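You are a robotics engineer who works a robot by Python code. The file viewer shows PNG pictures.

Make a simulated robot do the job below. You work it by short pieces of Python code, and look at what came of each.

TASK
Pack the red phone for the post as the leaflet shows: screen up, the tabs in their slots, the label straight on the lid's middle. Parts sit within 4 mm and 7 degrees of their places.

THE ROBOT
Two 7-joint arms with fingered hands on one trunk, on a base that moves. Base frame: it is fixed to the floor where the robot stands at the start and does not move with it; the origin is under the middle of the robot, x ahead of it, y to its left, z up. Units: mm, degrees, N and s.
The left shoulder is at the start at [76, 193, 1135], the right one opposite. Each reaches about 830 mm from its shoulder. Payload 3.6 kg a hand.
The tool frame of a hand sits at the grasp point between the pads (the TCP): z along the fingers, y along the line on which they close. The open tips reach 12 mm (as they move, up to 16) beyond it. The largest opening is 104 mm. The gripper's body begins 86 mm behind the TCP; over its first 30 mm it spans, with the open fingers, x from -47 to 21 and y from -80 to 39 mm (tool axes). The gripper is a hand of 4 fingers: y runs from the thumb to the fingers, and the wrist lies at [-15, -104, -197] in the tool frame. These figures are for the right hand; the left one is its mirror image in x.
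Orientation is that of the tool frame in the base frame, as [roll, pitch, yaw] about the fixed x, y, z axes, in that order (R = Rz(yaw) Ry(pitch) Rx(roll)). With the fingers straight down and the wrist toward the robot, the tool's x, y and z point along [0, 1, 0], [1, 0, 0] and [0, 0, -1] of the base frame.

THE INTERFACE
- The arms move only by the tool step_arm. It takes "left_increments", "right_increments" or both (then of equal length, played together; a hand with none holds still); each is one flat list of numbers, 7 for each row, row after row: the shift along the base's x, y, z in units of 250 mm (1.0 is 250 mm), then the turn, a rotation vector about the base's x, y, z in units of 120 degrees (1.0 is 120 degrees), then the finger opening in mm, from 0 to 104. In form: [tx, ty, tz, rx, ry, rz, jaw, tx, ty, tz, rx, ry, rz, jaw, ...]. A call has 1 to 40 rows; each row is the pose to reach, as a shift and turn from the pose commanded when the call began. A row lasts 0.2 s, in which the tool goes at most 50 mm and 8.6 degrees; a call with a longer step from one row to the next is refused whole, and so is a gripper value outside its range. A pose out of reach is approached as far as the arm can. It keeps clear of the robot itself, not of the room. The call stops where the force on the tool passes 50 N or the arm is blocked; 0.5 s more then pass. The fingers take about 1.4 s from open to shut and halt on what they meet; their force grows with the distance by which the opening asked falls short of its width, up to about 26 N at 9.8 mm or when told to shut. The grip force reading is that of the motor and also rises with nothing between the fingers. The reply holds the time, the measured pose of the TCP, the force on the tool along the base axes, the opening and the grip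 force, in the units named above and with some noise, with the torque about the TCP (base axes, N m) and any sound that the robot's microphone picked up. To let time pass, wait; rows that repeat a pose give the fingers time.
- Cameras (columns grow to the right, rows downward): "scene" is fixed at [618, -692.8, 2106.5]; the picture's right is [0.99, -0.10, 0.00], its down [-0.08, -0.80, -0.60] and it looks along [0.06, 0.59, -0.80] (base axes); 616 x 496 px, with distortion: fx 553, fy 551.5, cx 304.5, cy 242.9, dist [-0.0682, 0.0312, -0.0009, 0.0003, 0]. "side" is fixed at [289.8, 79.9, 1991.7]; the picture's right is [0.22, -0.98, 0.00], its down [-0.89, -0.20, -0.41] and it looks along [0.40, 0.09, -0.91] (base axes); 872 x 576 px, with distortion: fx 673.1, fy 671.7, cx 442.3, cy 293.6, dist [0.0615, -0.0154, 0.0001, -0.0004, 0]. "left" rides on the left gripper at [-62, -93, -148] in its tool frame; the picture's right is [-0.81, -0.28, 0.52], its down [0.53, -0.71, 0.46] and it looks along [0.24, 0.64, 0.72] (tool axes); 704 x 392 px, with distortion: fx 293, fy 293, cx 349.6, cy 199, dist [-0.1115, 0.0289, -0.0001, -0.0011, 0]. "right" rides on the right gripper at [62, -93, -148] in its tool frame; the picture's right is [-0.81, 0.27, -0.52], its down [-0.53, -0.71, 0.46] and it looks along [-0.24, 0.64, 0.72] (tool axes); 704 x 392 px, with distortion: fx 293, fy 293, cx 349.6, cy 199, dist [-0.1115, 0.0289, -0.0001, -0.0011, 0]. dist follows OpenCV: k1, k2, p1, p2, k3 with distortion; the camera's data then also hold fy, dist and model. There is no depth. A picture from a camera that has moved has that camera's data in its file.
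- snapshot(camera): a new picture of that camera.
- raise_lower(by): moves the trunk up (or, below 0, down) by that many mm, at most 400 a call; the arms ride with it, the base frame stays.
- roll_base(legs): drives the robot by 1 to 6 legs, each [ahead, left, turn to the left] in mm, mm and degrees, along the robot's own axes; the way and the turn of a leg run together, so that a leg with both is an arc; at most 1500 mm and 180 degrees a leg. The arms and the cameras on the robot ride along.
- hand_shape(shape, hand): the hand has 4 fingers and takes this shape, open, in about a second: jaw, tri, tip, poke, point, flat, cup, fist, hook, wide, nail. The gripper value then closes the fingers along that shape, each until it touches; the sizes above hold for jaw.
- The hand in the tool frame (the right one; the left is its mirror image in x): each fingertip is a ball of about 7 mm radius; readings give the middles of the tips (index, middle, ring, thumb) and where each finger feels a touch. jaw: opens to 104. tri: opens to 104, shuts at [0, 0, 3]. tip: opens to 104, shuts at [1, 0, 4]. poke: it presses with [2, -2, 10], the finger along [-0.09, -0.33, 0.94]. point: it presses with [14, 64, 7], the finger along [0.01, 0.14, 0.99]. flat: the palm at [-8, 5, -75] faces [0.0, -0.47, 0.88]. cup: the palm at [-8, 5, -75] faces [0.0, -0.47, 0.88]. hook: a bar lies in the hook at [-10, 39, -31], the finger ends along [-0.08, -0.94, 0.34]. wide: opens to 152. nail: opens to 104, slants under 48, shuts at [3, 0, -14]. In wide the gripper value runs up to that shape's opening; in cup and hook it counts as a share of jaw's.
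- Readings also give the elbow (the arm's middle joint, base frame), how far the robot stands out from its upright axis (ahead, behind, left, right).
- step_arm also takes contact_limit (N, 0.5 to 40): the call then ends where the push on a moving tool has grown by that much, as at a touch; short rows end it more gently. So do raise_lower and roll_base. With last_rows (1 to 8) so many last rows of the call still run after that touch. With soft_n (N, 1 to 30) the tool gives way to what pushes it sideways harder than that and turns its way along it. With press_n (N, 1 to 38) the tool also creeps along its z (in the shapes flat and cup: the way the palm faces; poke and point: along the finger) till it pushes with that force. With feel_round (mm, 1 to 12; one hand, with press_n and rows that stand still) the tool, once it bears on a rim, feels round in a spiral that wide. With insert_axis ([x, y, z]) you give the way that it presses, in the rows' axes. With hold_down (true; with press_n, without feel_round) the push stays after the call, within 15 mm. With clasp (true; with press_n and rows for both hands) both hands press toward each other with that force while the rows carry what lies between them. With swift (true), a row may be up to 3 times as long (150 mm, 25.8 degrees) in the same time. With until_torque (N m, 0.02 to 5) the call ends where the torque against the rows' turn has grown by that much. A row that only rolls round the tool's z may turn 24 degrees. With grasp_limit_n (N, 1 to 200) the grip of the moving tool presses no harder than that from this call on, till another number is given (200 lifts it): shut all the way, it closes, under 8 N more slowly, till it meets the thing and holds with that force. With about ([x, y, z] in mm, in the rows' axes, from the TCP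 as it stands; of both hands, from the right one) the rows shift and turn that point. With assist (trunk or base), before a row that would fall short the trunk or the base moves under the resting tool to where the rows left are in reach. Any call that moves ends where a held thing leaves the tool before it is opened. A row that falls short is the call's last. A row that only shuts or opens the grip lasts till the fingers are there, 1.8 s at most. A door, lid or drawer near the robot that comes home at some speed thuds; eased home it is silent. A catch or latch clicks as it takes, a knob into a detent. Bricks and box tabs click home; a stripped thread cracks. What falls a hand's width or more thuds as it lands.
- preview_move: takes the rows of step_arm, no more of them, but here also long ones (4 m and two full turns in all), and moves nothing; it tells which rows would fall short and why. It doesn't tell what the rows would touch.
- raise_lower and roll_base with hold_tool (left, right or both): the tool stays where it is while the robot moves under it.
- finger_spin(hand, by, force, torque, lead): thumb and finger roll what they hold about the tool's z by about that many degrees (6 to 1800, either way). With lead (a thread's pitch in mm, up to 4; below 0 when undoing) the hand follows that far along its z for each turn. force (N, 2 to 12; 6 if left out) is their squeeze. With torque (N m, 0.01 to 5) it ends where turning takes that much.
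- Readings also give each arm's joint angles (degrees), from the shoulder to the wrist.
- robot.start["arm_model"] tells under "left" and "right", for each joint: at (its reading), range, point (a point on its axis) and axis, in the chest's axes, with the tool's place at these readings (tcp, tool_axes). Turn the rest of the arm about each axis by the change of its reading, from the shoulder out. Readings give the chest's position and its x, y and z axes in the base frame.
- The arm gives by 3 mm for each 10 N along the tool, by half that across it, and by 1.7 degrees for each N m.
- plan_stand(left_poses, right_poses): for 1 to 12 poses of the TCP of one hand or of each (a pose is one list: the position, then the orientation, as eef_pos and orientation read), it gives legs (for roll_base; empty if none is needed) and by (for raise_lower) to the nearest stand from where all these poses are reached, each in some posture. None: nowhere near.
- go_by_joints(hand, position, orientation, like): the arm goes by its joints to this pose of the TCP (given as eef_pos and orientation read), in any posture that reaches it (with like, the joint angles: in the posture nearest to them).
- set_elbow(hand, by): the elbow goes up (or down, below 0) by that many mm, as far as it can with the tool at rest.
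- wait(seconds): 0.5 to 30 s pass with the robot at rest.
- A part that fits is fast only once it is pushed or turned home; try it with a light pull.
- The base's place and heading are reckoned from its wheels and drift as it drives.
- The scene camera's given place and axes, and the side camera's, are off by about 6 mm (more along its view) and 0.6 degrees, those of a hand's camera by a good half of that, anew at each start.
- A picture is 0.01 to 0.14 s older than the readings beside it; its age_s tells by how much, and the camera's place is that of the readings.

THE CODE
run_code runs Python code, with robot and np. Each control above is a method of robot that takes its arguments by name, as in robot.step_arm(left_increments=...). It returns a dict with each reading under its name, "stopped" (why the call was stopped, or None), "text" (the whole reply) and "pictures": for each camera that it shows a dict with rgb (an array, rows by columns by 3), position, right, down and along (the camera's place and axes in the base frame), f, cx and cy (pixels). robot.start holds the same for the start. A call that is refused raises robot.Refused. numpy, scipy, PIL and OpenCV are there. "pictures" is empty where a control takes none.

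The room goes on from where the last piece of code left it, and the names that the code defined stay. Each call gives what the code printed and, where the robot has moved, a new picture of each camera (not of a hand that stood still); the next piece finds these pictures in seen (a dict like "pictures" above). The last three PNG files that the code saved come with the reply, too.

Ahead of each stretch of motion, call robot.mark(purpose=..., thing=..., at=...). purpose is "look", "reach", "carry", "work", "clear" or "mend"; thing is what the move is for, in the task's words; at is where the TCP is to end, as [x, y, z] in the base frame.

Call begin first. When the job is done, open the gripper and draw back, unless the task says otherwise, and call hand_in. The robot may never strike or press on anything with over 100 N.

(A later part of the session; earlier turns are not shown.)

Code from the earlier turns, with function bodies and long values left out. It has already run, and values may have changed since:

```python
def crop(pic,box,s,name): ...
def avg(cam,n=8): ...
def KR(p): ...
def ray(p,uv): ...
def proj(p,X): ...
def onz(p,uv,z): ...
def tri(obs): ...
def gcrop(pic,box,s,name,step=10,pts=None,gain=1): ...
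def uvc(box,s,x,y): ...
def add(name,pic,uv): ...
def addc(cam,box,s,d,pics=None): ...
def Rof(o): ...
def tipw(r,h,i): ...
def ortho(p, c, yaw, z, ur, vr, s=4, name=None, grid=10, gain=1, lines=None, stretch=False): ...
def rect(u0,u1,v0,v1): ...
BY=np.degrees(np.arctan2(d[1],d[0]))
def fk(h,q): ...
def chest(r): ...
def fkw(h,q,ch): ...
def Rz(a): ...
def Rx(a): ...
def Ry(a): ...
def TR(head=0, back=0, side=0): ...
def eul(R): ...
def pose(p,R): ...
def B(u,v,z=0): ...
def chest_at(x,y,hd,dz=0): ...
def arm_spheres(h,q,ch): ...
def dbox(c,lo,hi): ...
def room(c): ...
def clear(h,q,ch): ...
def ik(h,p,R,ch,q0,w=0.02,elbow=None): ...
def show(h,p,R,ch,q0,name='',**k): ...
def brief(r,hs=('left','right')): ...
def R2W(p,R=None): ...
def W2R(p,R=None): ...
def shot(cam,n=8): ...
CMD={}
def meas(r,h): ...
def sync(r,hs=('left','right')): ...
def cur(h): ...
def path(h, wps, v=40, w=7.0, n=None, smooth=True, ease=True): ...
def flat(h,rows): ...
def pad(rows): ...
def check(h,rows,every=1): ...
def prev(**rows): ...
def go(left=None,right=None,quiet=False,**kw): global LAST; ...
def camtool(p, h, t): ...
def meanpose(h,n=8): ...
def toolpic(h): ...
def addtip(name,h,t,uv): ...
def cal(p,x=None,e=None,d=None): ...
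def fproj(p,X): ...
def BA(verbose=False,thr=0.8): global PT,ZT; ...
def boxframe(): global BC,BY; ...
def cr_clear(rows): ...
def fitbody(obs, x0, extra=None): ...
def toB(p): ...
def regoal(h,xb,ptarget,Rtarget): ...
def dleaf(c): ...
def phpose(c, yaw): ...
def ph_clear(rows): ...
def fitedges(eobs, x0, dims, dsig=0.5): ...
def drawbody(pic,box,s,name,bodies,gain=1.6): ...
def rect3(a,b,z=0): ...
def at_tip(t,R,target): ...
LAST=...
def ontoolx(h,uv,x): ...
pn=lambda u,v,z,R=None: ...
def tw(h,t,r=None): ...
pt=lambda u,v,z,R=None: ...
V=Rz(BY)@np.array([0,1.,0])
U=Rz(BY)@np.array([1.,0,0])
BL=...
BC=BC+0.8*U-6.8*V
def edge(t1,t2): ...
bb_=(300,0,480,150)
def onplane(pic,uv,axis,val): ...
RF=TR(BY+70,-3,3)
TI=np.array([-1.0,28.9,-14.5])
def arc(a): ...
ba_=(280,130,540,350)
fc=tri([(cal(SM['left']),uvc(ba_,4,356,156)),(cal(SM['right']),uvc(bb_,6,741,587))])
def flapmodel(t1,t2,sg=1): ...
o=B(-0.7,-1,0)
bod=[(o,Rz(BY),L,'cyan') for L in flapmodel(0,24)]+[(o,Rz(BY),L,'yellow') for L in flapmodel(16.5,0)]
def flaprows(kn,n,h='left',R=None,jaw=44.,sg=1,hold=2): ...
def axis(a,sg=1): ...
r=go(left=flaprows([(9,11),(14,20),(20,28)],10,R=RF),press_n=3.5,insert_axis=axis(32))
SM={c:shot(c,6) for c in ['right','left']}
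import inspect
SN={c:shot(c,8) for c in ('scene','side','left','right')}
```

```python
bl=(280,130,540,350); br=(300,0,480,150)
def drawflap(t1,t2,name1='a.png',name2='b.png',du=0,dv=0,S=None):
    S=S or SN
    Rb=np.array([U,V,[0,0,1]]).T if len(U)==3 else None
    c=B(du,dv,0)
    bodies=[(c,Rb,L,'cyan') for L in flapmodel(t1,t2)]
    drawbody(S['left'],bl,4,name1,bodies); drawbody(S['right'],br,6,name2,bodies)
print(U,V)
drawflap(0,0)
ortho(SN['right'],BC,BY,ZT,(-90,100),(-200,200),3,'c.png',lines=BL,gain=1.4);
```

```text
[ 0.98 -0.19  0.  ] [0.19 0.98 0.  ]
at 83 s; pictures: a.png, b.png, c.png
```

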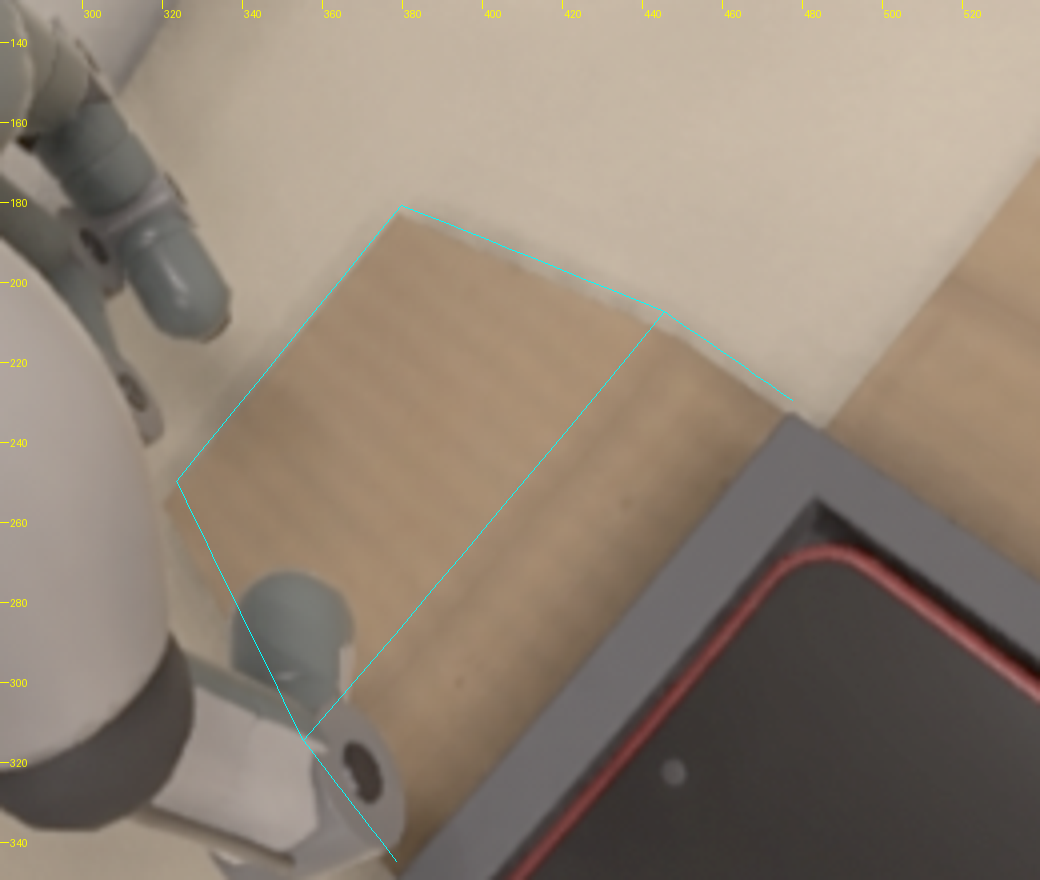

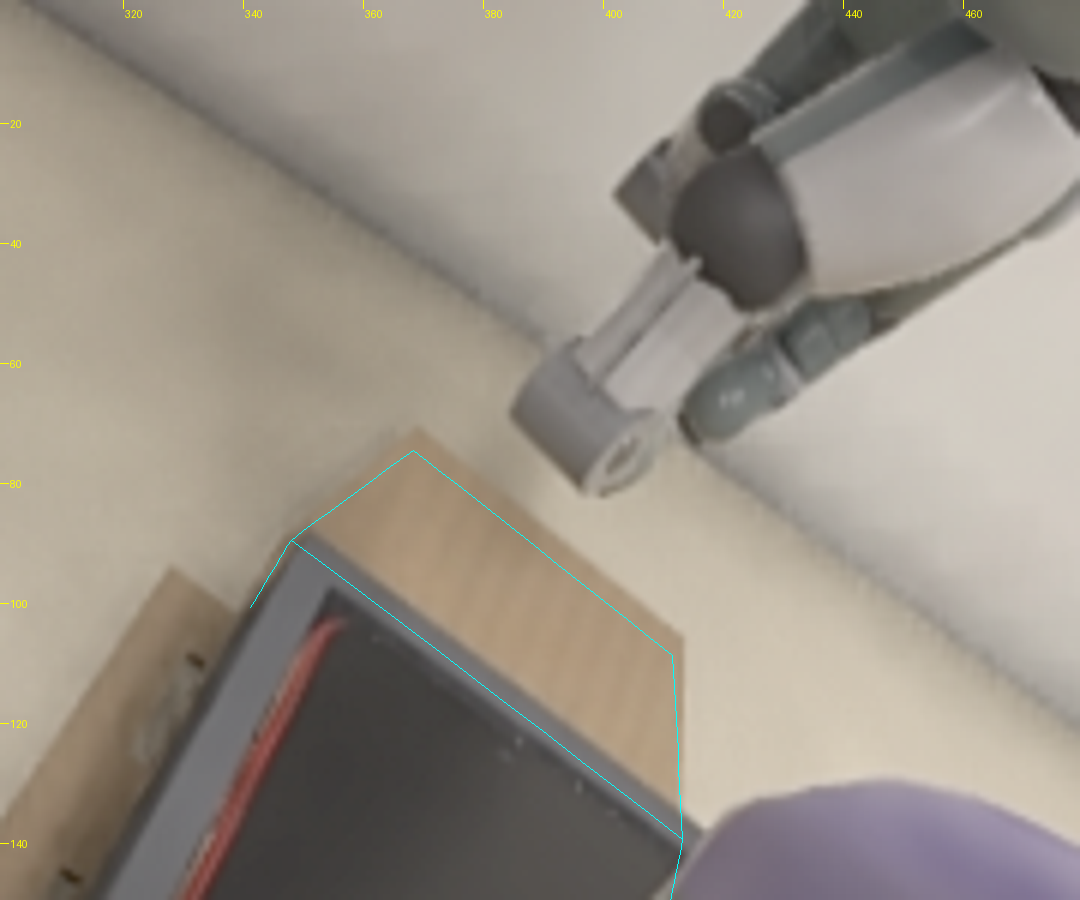

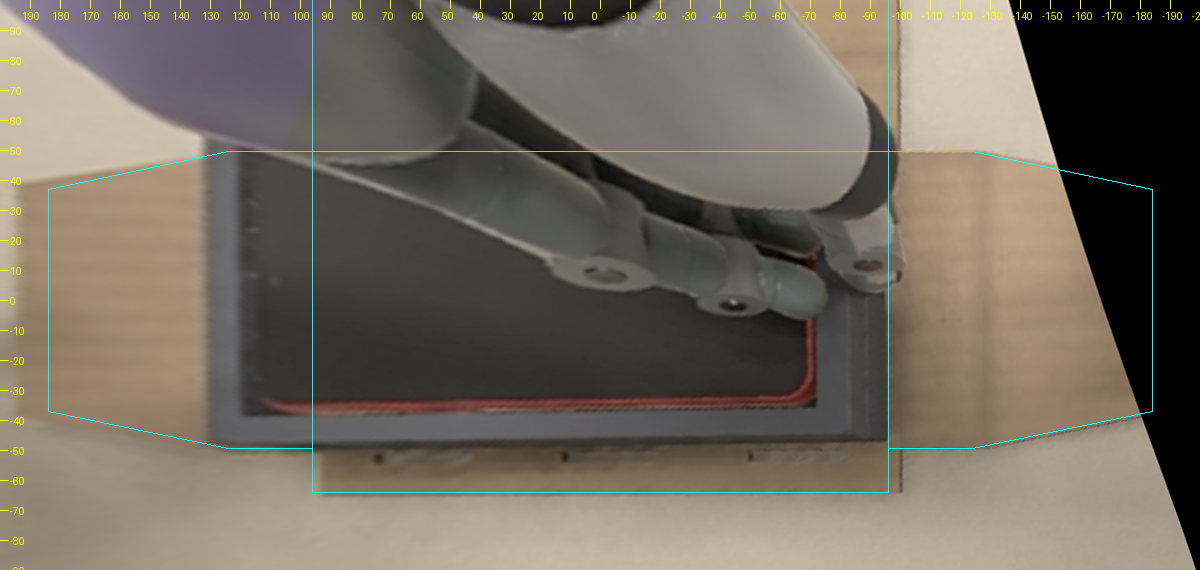

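```python
L_,R_=cal(SN['left']),cal(SN['right'])
for a,b in [((398,213),(684,636)),((163,503),(419,426))]:
    X,e=tri([(L_,uvc(bl,4,*a)),(R_,uvc(br,6,*b))]); print(toB(X).round(1),e)
print('strip corner',toB(onz(R_,uvc(br,6,171,567),ZT)))
print('wall/flap crease far corner', toB(onz(L_,uvc(bl,4,680,337),ZT)), toB(onz(L_,uvc(bl,4,680,337),ZT+2)))
ortho(SN['left'],BC,BY,ZT,(-90,230),(-40,220),3,'a.png',lines=BL,gain=1.4);
```

```text
[ 34.3 176.8   8.8] [array([-0.7,  0.4]), array([0.2, 0.4])]
[-39.5 176.2   8.8] [array([-0.4,  0.1]), array([0.1, 0.2])]
strip corner [-65.23  92.44   0.  ]
wall/flap crease far corner [ 47.46 118.87   0.  ] [ 47.22 117.97   2.  ]
at 83 s; pictures: a.png
```

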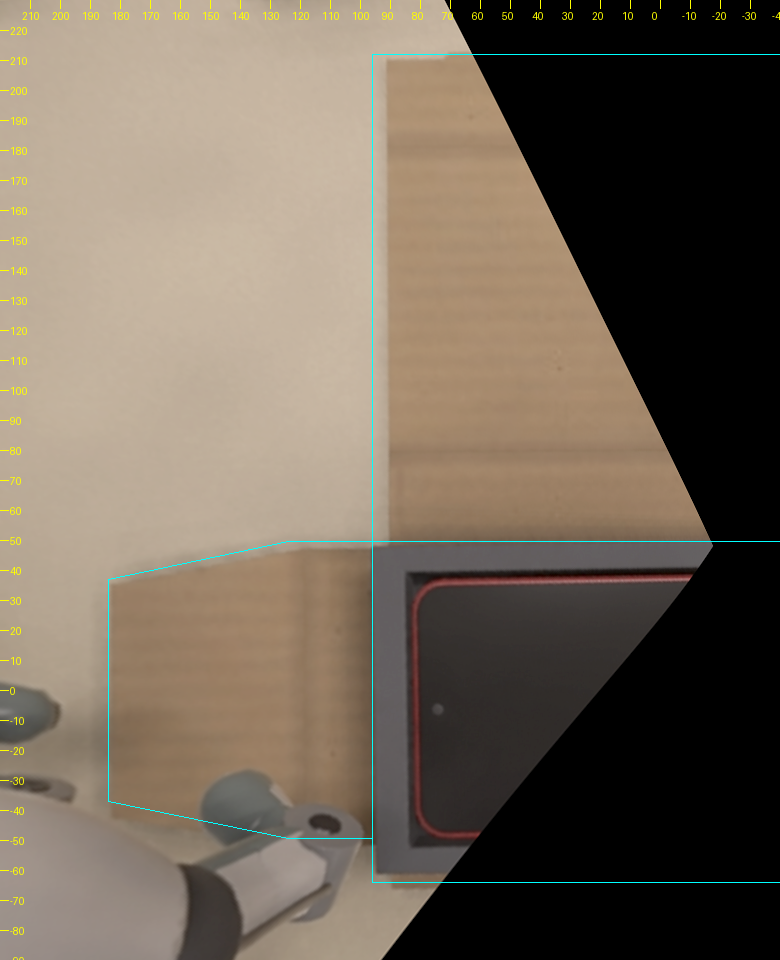

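```python
BC=B(-1.3,-4.7,0); BY=-10.75
U=Rz(BY)@np.array([1.,0,0]); V=Rz(BY)@np.array([0,1.,0]); print(BC)
RF=TR(BY+70,-8,3)
rows=path('left',[(pt(1,190,40),RF,44),(pt(0,194,20),RF,44),(pt(0,193,7.8),RF,44)],v=22)
prev(left=rows)
for p,R,j in rows: print(toB(p+R@TI).round(1), toB(p+R@np.array([-.8,-31.4,-14.9])).round(1))
print(edge(3,3), edge(2,4))
gcrop(SN['scene'],(200,0,420,160),5,'a.png',gain=1.4)
```

```text
[620.13 499.11 820.8 ]
left rows 4 min clearance (26, 'el', 'wall') max ik err 0.0 end q [  3.  72.  18. 117.  42. -86.  81.] elbow [ 319.  678. 1048.]
every row is in reach
left fingertips at the last pose, as now bent (base frame): [[657.0, 690.0, 828.0], [634.0, 671.0, 866.0], [620.0, 677.0, 875.0], [626.0, 641.0, 838.0]]
[  3.2 176.1  50.2] [-17.4 119.8  56. ]
[  1.3 187.4  36.1] [-18.8 131.2  44.9]
[  0.2 192.8  20.5] [-19.9 136.6  29.2]
[ -0.  193.    7.8] [-20.2 136.9  16.6]
[183.63   7.68] [183.65   7.21]
at 83 s; pictures: scene, side, a.png
```

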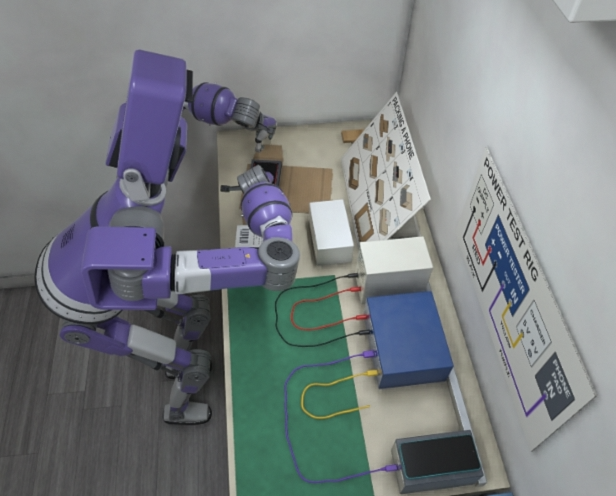

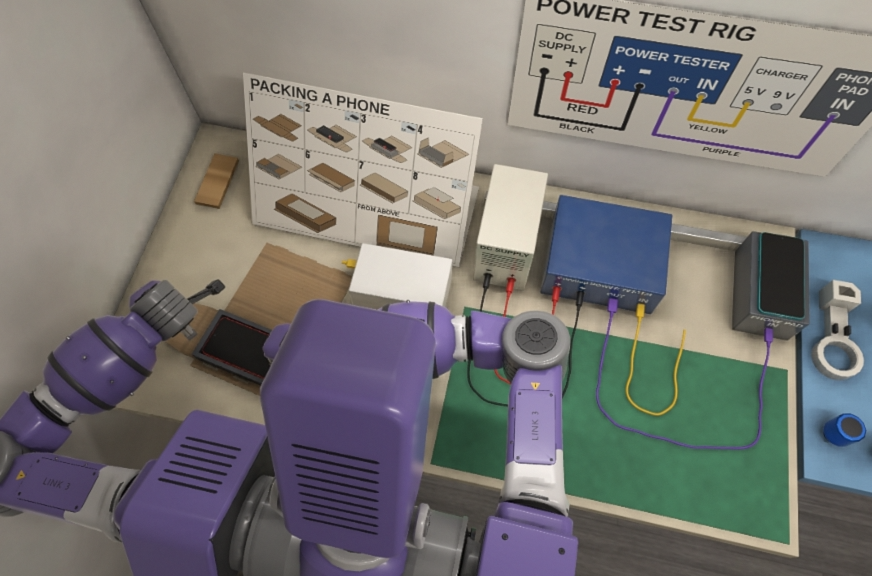

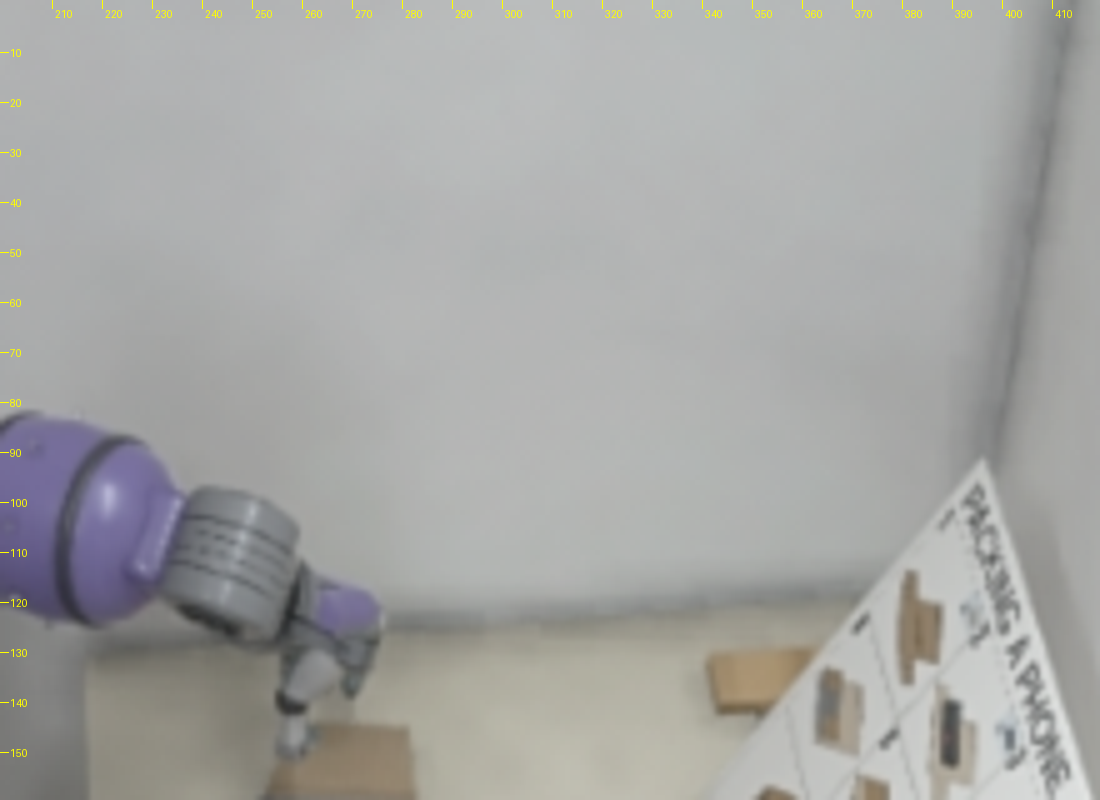

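```python
rows=path('left',[(pt(1,188,42),RF,44),(pt(0,194,20),RF,44),(pt(0,193,11),RF,44)],v=16)
rows+= [(pt(0,192.5,8.6),RF,44),(pt(0,192,8.0),RF,44),(pt(0,192,8.0),RF,44)]
robot.mark(purpose='mend',thing='left side flap',at=[float(x) for x in W2R(rows[-1][0],RF)[0]])
r=go(left=rows)
print(tw('left',TI), r['left_mean force'] if 'left_mean force' in r else None)
SN={c:shot(c,6) for c in ('left','right')}
drawflap(2,4)
```

```text
t 85.1 stopped: None
left [637.3, 664.5, 820.3] [-172.4, -2.8, 149.0] F [0.4, -0.7, -0.8] M [-0.01, -0.02, 0.0] w 42.5 gf 0.0 nail 
   tips [[-1.5, 28.4, -14.0], [8.4, -4.2, -47.1], [24.8, -7.2, -54.3], [-0.8, -31.4, -14.9]] q [2.4, 71.2, 19.4, 118.0, 41.4, -86.8, 80.1] el [312.8, 675.9, 1045.3]
  | right_touch: [-, [-11.6, 7.2, 10.6], -, -]
  | left joints allow a turn about the tool's z of: [220.0, -100.0]
  | robot x, y, heading: [254.7, 184.6, -0.2]
  | chest position: [313.6, 185.3, 1146.3]
  world left [638.1 662.8 820.3]
[ -0.85 192.32   9.98] None
at 85 s; pictures: scene, left, side, a.png, b.png
```

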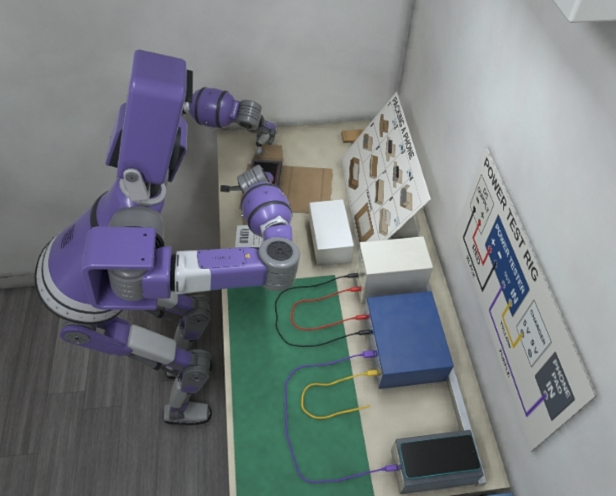

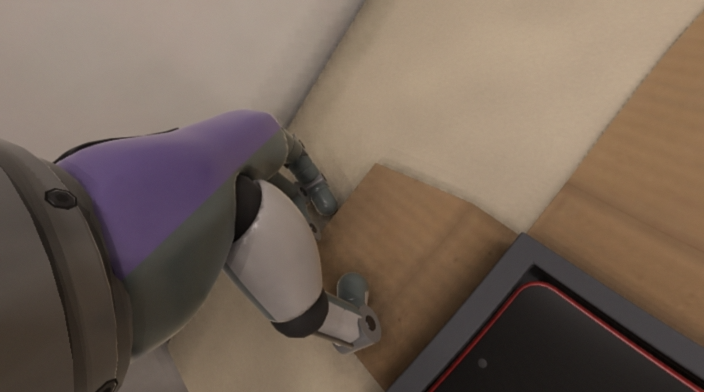

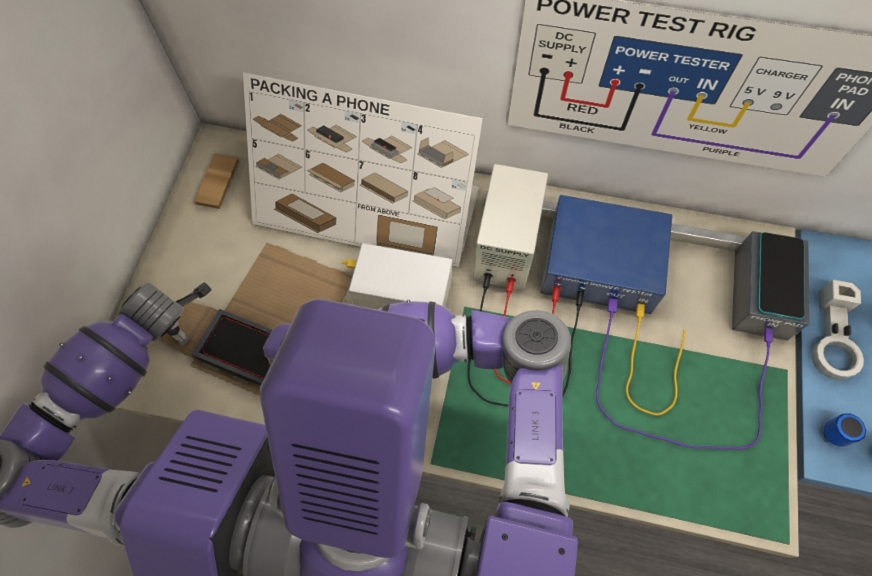

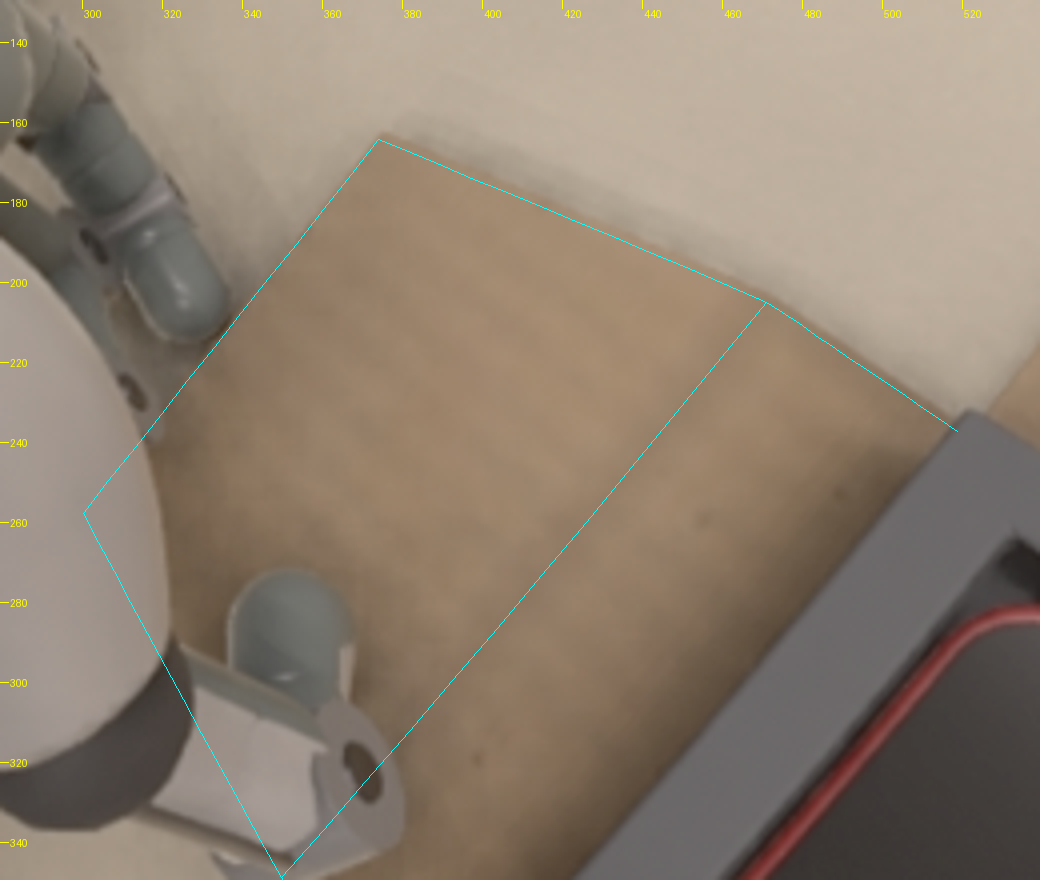

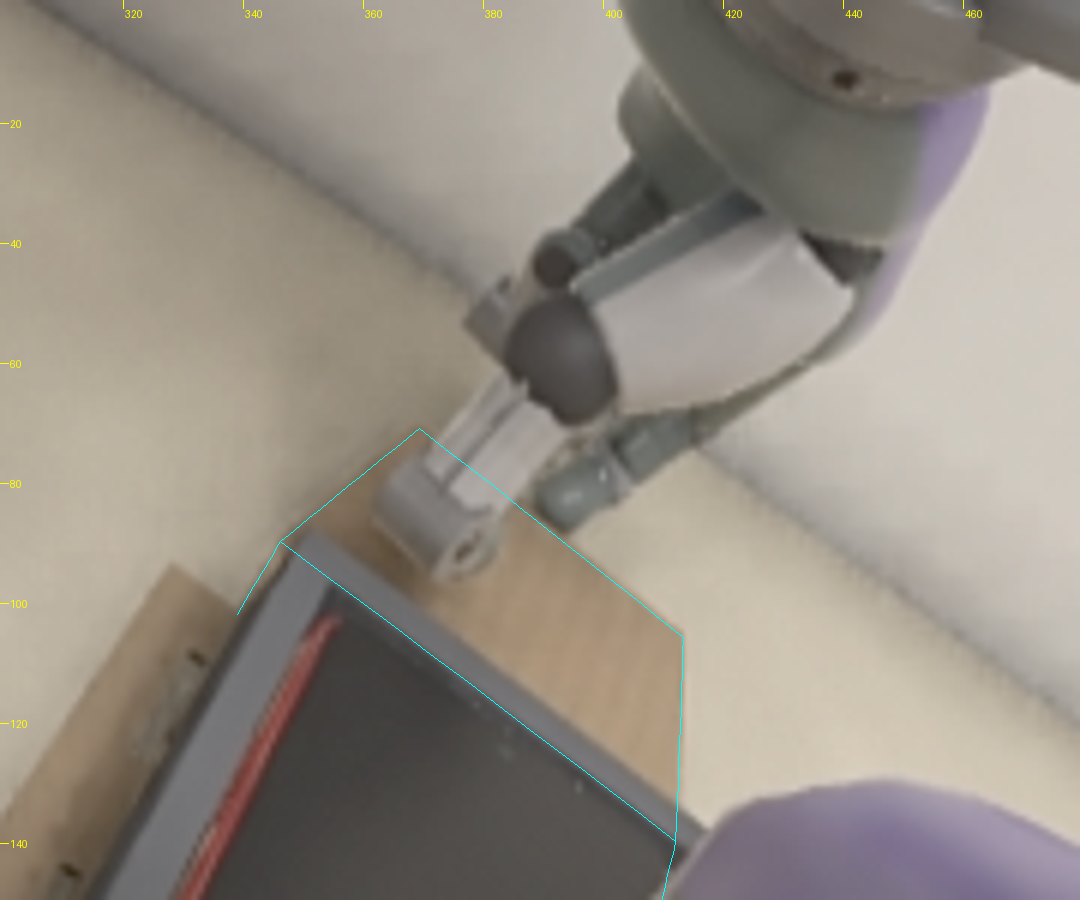

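```python
for i in range(3):
    s=robot.snapshot(camera='left'); print(s['t'], s['left_eef_pos'], s['left_orientation'], s['left_wrist_force'], tw('left',TI,s).round(1), tw('left',s['left_fingertips'][0],s).round(1))
print(CMD['left'][0], eul(CMD['left'][1]))
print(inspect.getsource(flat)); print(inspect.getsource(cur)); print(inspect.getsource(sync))
```

```text
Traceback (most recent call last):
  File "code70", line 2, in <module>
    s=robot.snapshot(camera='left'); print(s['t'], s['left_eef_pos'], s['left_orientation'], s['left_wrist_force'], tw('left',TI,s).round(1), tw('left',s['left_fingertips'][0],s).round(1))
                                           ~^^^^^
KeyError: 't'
at 85 s; pictures: none, as the robot has not moved
```

```python
s=robot.snapshot(camera='left'); print(s.keys()); print(s['text'])
print(CMD['left'][0], eul(CMD['left'][1]))
def tcp_from_cam(p,h):
    # pose of the TCP from the camera's data
    Rc=np.array([p['right'],p['down'],p['along']]); return p['position'],Rc
print(SN['left']['position'], seen['left']['position'])
```

```text
dict_keys(['stopped', 'text', 'taken', 'pictures'])
taken
[638.15 663.89 818.53] [-172.0, -2.9999999999999916, 149.29945382746172]
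[659.6 566.5 976.5] [659.6 566.5 976.5]
at 85 s; pictures: none, as the robot has not moved
```

```python
rows=[(pt(0,192,6.8),RF,44),(pt(0,191.5,5.8),RF,44)]+[(pt(0,191.2,5.5),RF,44)]*3
r=go(left=rows)
print(tw('left',TI), r.get('left_mean force'))
SN={c:shot(c,6) for c in ('left','right')}
drawflap(2,4)
```

```text
t 87.0 stopped: None
left [638.7, 663.6, 816.7] [-172.4, -2.8, 149.0] F [0.0, -1.4, 0.8] M [0.06, 0.0, 0.0] w 43.3 gf 0.1 nail 
   tips [[-1.5, 29.6, -13.5], [8.4, -4.2, -47.1], [24.8, -7.2, -54.3], [-2.4, -30.5, -14.9]] q [3.0, 71.5, 18.1, 117.7, 41.2, -86.3, 80.7] el [316.5, 677.9, 1044.2]
  | left_touch: [[-4.4, 25.5, -6.1], -, -, -]
  | right_touch: [[9.6, 9.9, 10.6], [-12.0, 7.8, 10.4], -, -]
  | left joints allow a turn about the tool's z of: [220.0, -100.0]
  | robot x, y, heading: [254.7, 184.6, -0.2]
  | chest position: [312.9, 185.4, 1146.1]
  world left [639.5 661.9 816.7]
[  0.69 191.69   6.38] [0.06, -0.3, 0.85]
at 87 s; pictures: scene, left, side, a.png, b.png
```

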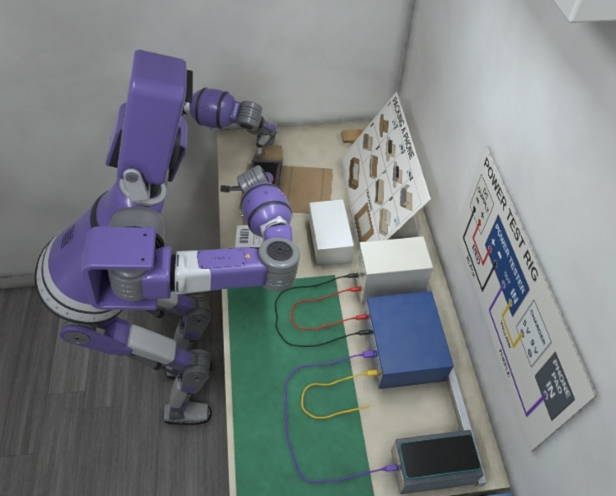

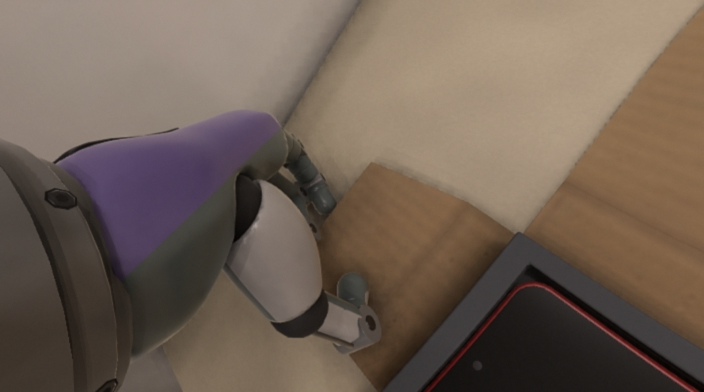

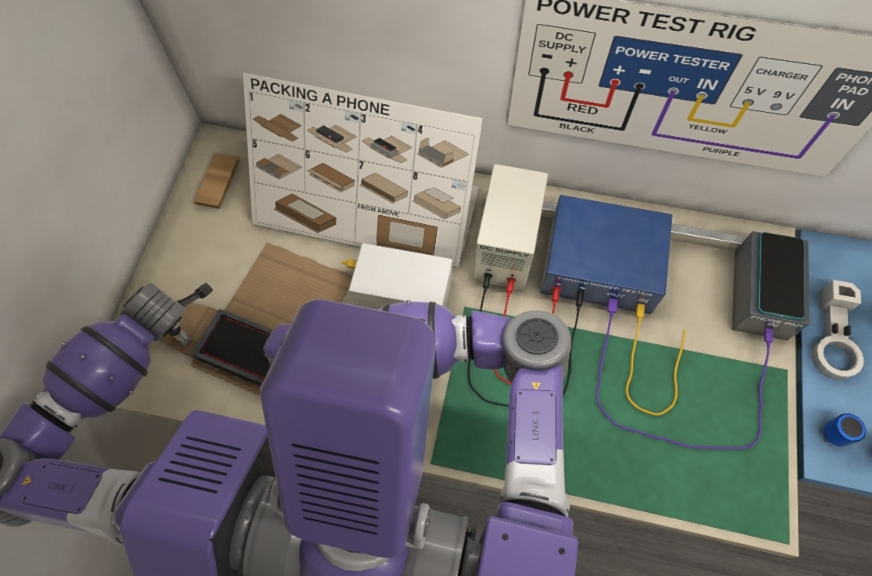

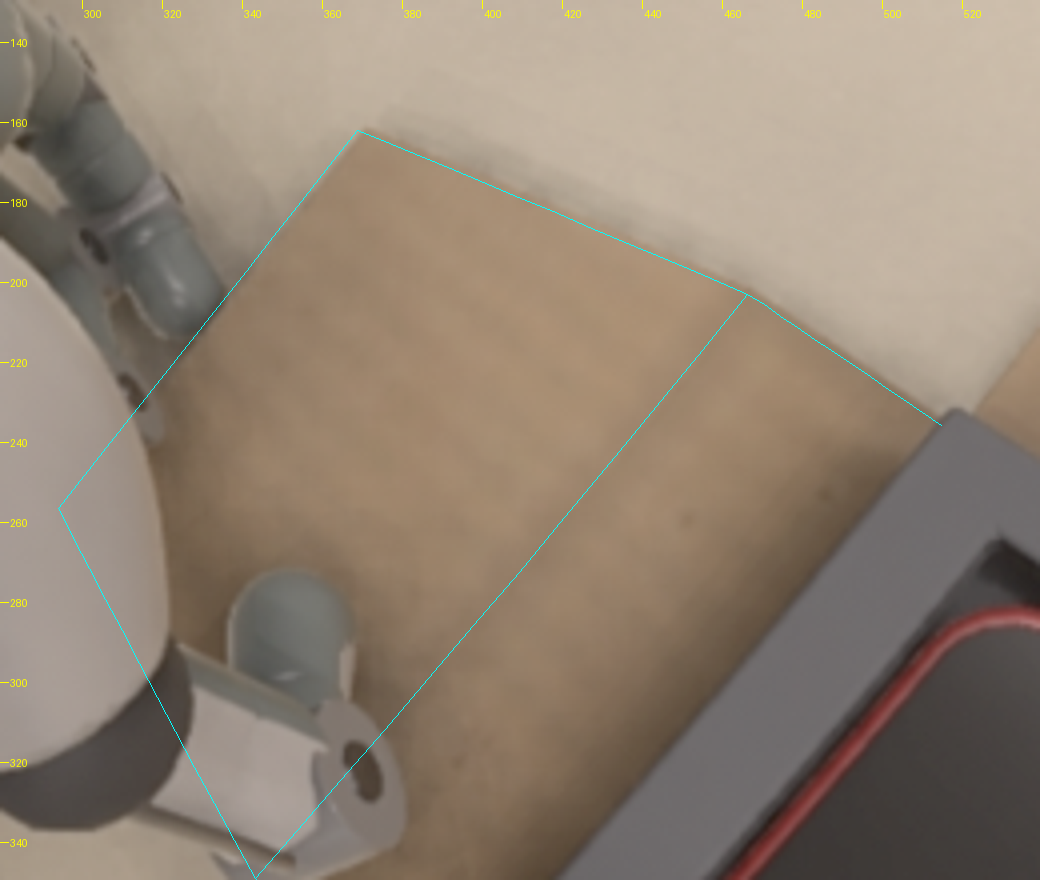

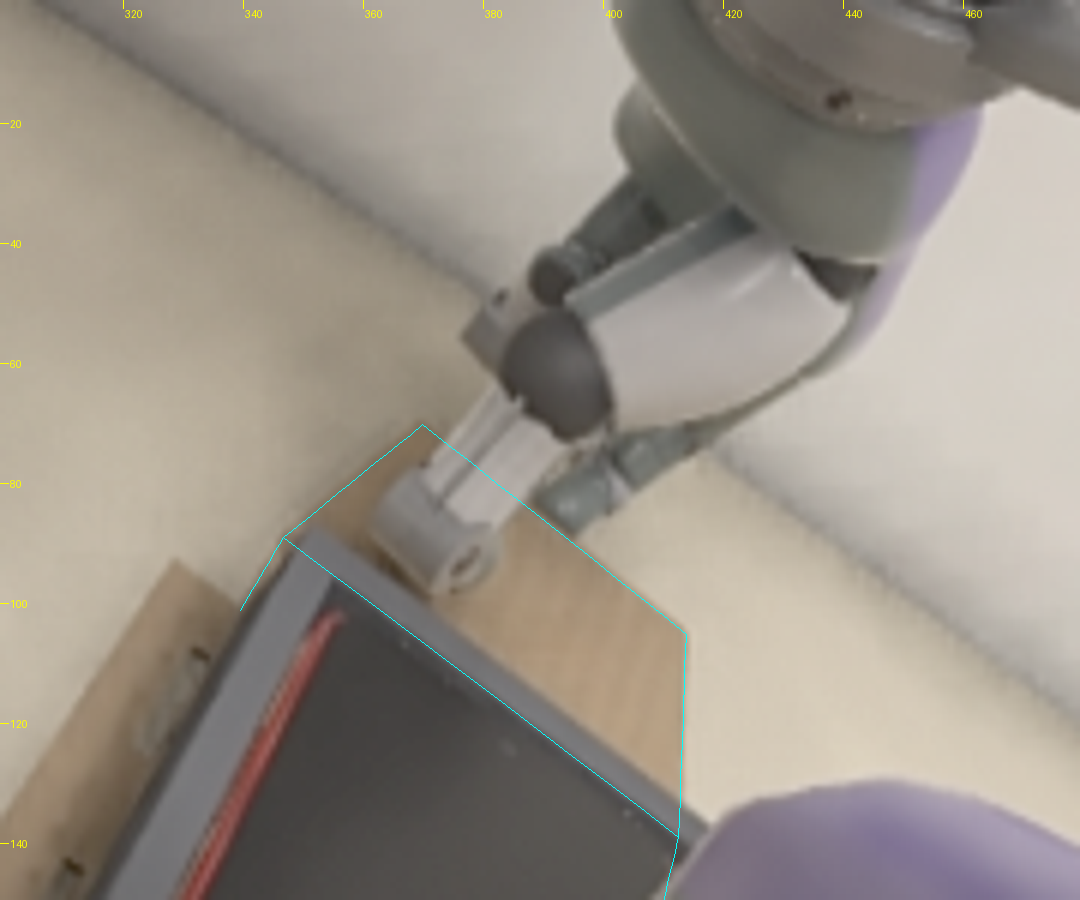

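```python
p0,R_0=cur('left')
rows=[(p0+[0,0,0.8],RF,44.)]*4
fr=flaprows([(2,4),(5,11),(10,22)],12,R=RF,hold=2)
rows+=[(p+[0,0,0.8],R,j) for p,R,j in fr]
robot.mark(purpose='work',thing='left side wall',at=[float(x) for x in W2R(rows[-1][0],RF)[0]])
r=go(left=rows,press_n=3,insert_axis=axis(12))
print(tw('left',TI), r.get('left_mean force')); print(r['text'][:400])
SN={c:shot(c,6) for c in ('left','right')}
drawflap(10,22)
```

```text
t 91.1 stopped: None
left [637.2, 651.9, 847.0] [-172.3, -2.8, 149.2] F [1.0, 3.1, 1.5] M [-0.01, 0.0, 0.06] w 42.6 gf 0.1 nail 
   tips [[-1.6, 27.3, -14.1], [8.4, -4.2, -47.1], [24.8, -7.2, -54.3], [-0.8, -30.0, -14.4]] q [3.3, 71.9, 22.4, 121.4, 43.8, -91.8, 80.7] el [320.9, 681.8, 1048.1]
  | left_touch: [[-3.3, 24.2, -14.7], -, -, -]
  | right_touch: [-, [-12.6, 8.0, 12.3], -, -]
  | left joints allow a turn about the tool's z of: [230.0, -40.0]
  | robot x, y, heading: [254.7, 184.6, -0.2]
  | chest position: [312.9, 185.7, 1146.1]
  world left [637.99 650.2  847.  ]
[  1.3  179.98  36.63] [0.2, 3.96, 0.88]
t: 91.1
left_eef_pos: [637.2, 651.9, 847.0]
left_orientation: [-172.3, -2.8, 149.2]
left_wrist_force: [1.0, 3.1, 1.5]
left_mean force: [0.2, 3.96, 0.88]
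left_moment: [-0.01, 0.0, 0.06]
left_grip_width: 42.6
left_grasp_force: 0.1
left_shape: nail
left_fingertips: [[-1.6, 27.3, -14.1], [8.4, -4.2, -47.1], [24.8, -7.2, -54.3], [-0.8, -30.0, -14.4]]
left_touch: [[-3.3, 24.2, -14.7], -, -, -]
left_join
at 91 s; pictures: scene, left, side, a.png, b.png
```

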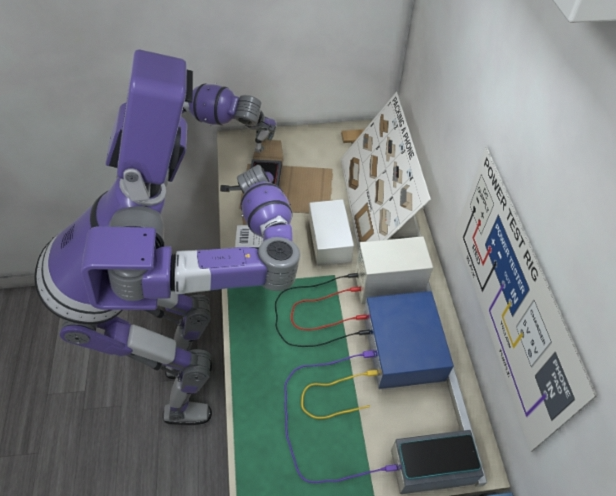

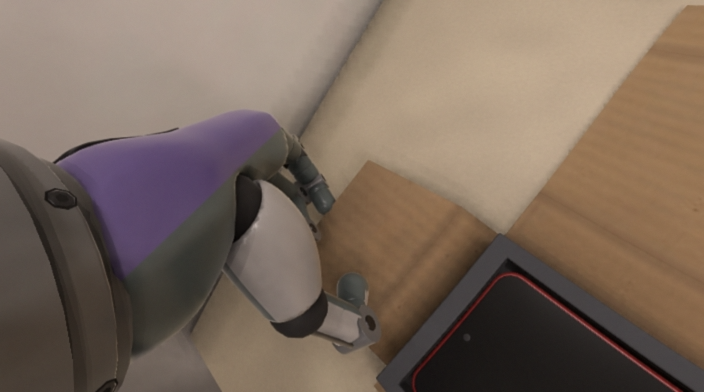

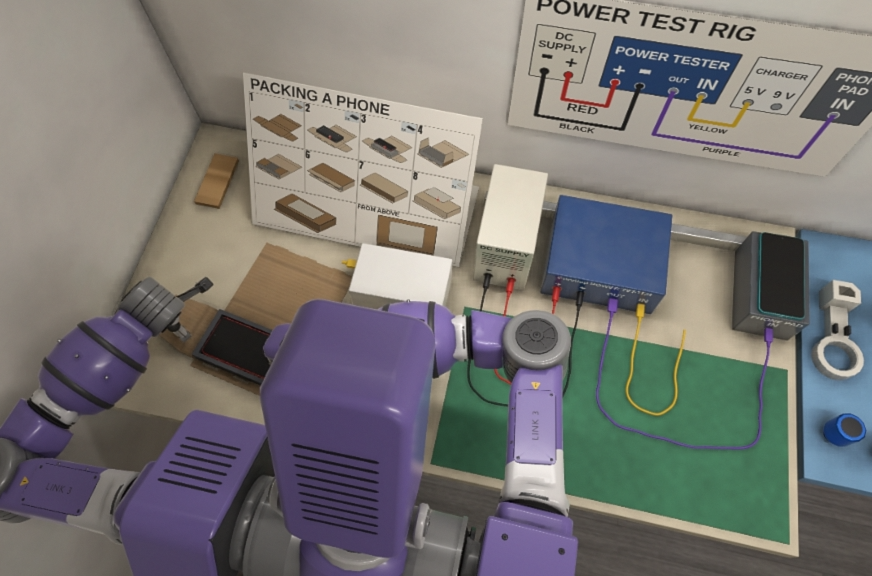

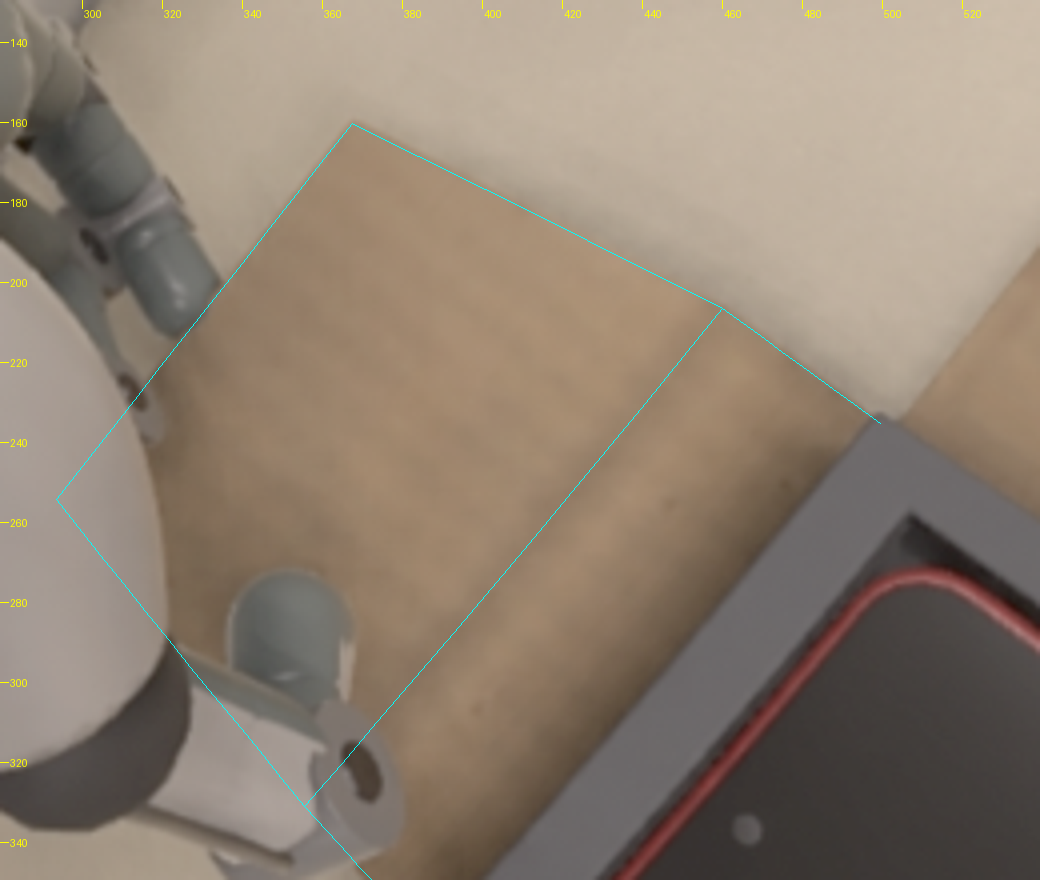

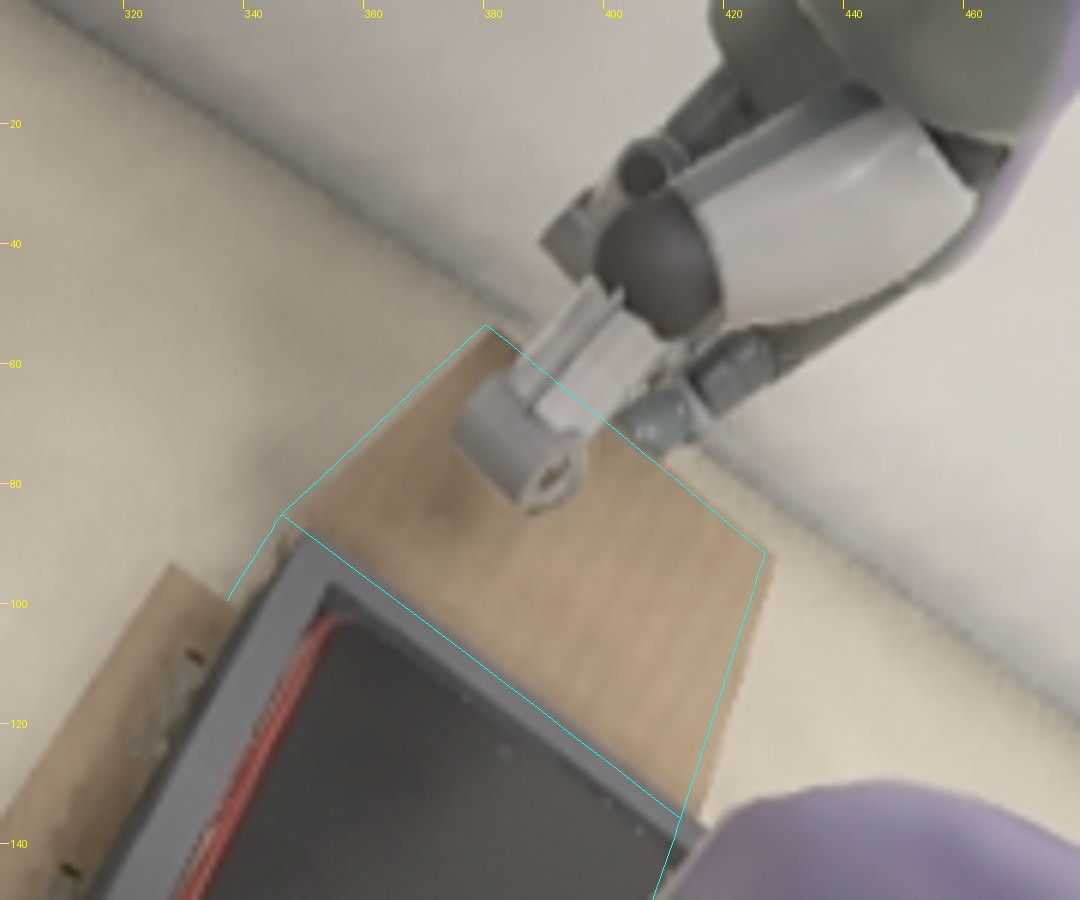

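```python
def ballpos(t1,t2,s,h):
    a,b=np.radians([t1,t1+t2]); c=np.array([97+27*np.cos(a),27*np.sin(a)])
    return c+s*np.array([np.cos(b),np.sin(b)])+h*np.array([np.sin(b),-np.cos(b)])
def eq(t1,t2,off=5.5):
    b=np.radians(t1+t2); return (t1,t2,60+off*np.cos(b),off*np.sin(b))
def ballrows(kn,n,h='left',R=None,jaw=44.,sg=1,hold=2):
    p0,Rc_=cur(h); R=Rc_ if R is None else R; kn=np.array(kn,float); e0=ballpos(*kn[0]); rows=[]
    for t in np.linspace(0,len(kn)-1,n+1)[1:]:
        e=ballpos(*[np.interp(t,range(len(kn)),kn[:,i]) for i in range(4)])-e0
        rows.append((p0+sg*V*e[0]+[0,0,e[1]],R,jaw))
    return rows+[rows[-1]]*hold
kn=[eq(10,22),eq(16,26),eq(27,29),eq(40,30),(54,30,59,6),(68,30,55,7.5),(83,30,52,8.5),(97,32,50,9.5)]
rows=ballrows(kn,24,R=RF)
for p,R,j in rows[::3]: print(toB(p+R@TI).round(1), toB(p+R@np.array([-.8,-31.4,-14.9])).round(1))
prev(left=rows)
```

```text
[  1.3 178.2  39.8] [-18.9 122.   48.6]
[  1.3 171.2  50.2] [-18.9 115.   59. ]
[  1.3 159.5  62.5] [-18.9 103.4  71.3]
[  1.3 145.2  72.9] [-18.9  89.1  81.7]
[  1.3 129.   79. ] [-18.9  72.9  87.8]
[  1.3 112.9  80.8] [-18.9  56.7  89.5]
[ 1.3 96.4 79.7] [-18.9  40.3  88.5]
[ 1.3 80.  75.8] [-18.9  23.9  84.6]
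[ 1.3 69.7 71.6] [-18.9  13.5  80.4]
left rows 26 min clearance (17, 'el', 'wall') max ik err 0.0 end q [  1. 101.  14. 139.  60. -88. 117.] elbow [ 390.  683. 1180.]
every row is in reach
left fingertips at the last pose, as now bent (base frame): [[633.0, 568.0, 892.0], [612.0, 549.0, 929.0], [598.0, 555.0, 939.0], [604.0, 519.0, 901.0]]
at 91 s; pictures: scene, side
```

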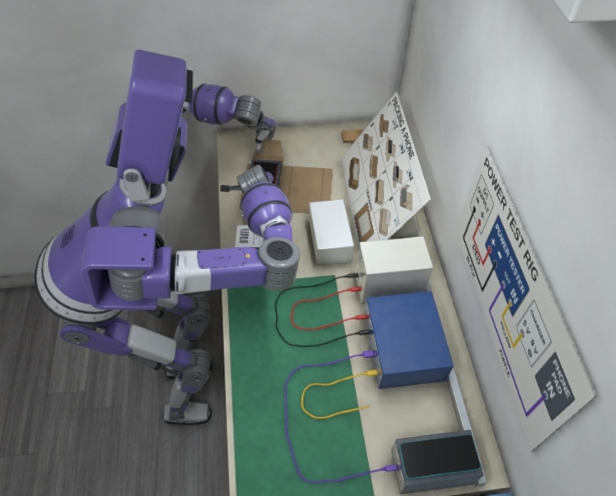

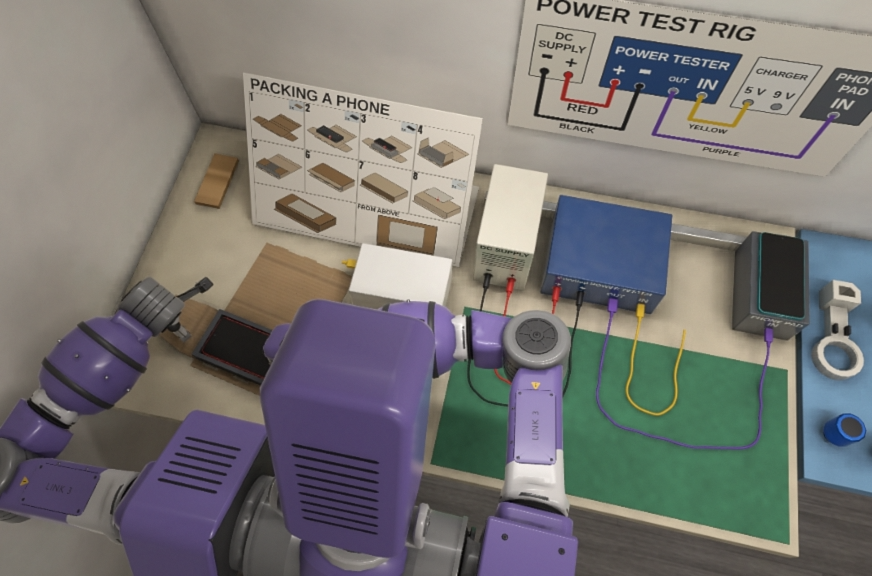

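```python
robot.mark(purpose='work',thing='left side wall',at=[float(x) for x in W2R(rows[-1][0],RF)[0]])
r=go(left=rows)
print(tw('left',TI), r.get('left_mean force'))
SN={c:shot(c,6) for c in ('left','right')}
bl=(250,80,640,392); br=(300,0,500,170)
def drawflap(t1,t2,name1='a.png',name2='b.png',du=0,dv=0,S=None,sg=1,s1=3,s2=5):
    S=S or SN; Rb=Rz(BY); c=B(du,dv,0)
    bodies=[(c,Rb,L,'cyan') for L in flapmodel(t1,t2,sg)]
    drawbody(S['left'],bl,s1,name1,bodies); drawbody(S['right'],br,s2,name2,bodies)
drawflap(95,33)
```

```text
t 96.4 stopped: None
left [617.2, 543.9, 882.9] [-171.9, -2.9, 149.1] F [-0.2, 1.0, -0.1] M [0.06, 0.0, 0.0] w 42.7 gf 0.0 nail 
   tips [[-1.9, 29.3, -14.7], [8.4, -4.2, -47.1], [24.8, -7.2, -54.3], [-2.6, -29.5, -14.4]] q [4.6, 100.6, 10.9, 138.7, 59.4, -87.4, 116.0] el [386.0, 684.8, 1181.7]
  | left_touch: [[-4.6, 26.1, -5.8], -, -, -]
  | right_touch: [-, [-12.1, 8.1, 12.0], -, -]
  | left joints allow a turn about the tool's z of: [0.0, -100.0]
  | robot x, y, heading: [254.7, 184.6, -0.2]
  | chest position: [312.1, 185.8, 1146.0]
  world left [617.9  542.22 882.9 ]
[ 1.78 70.18 72.31] [0.74, 0.93, 0.21]
at 96 s; pictures: scene, left, side, a.png, b.png
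```

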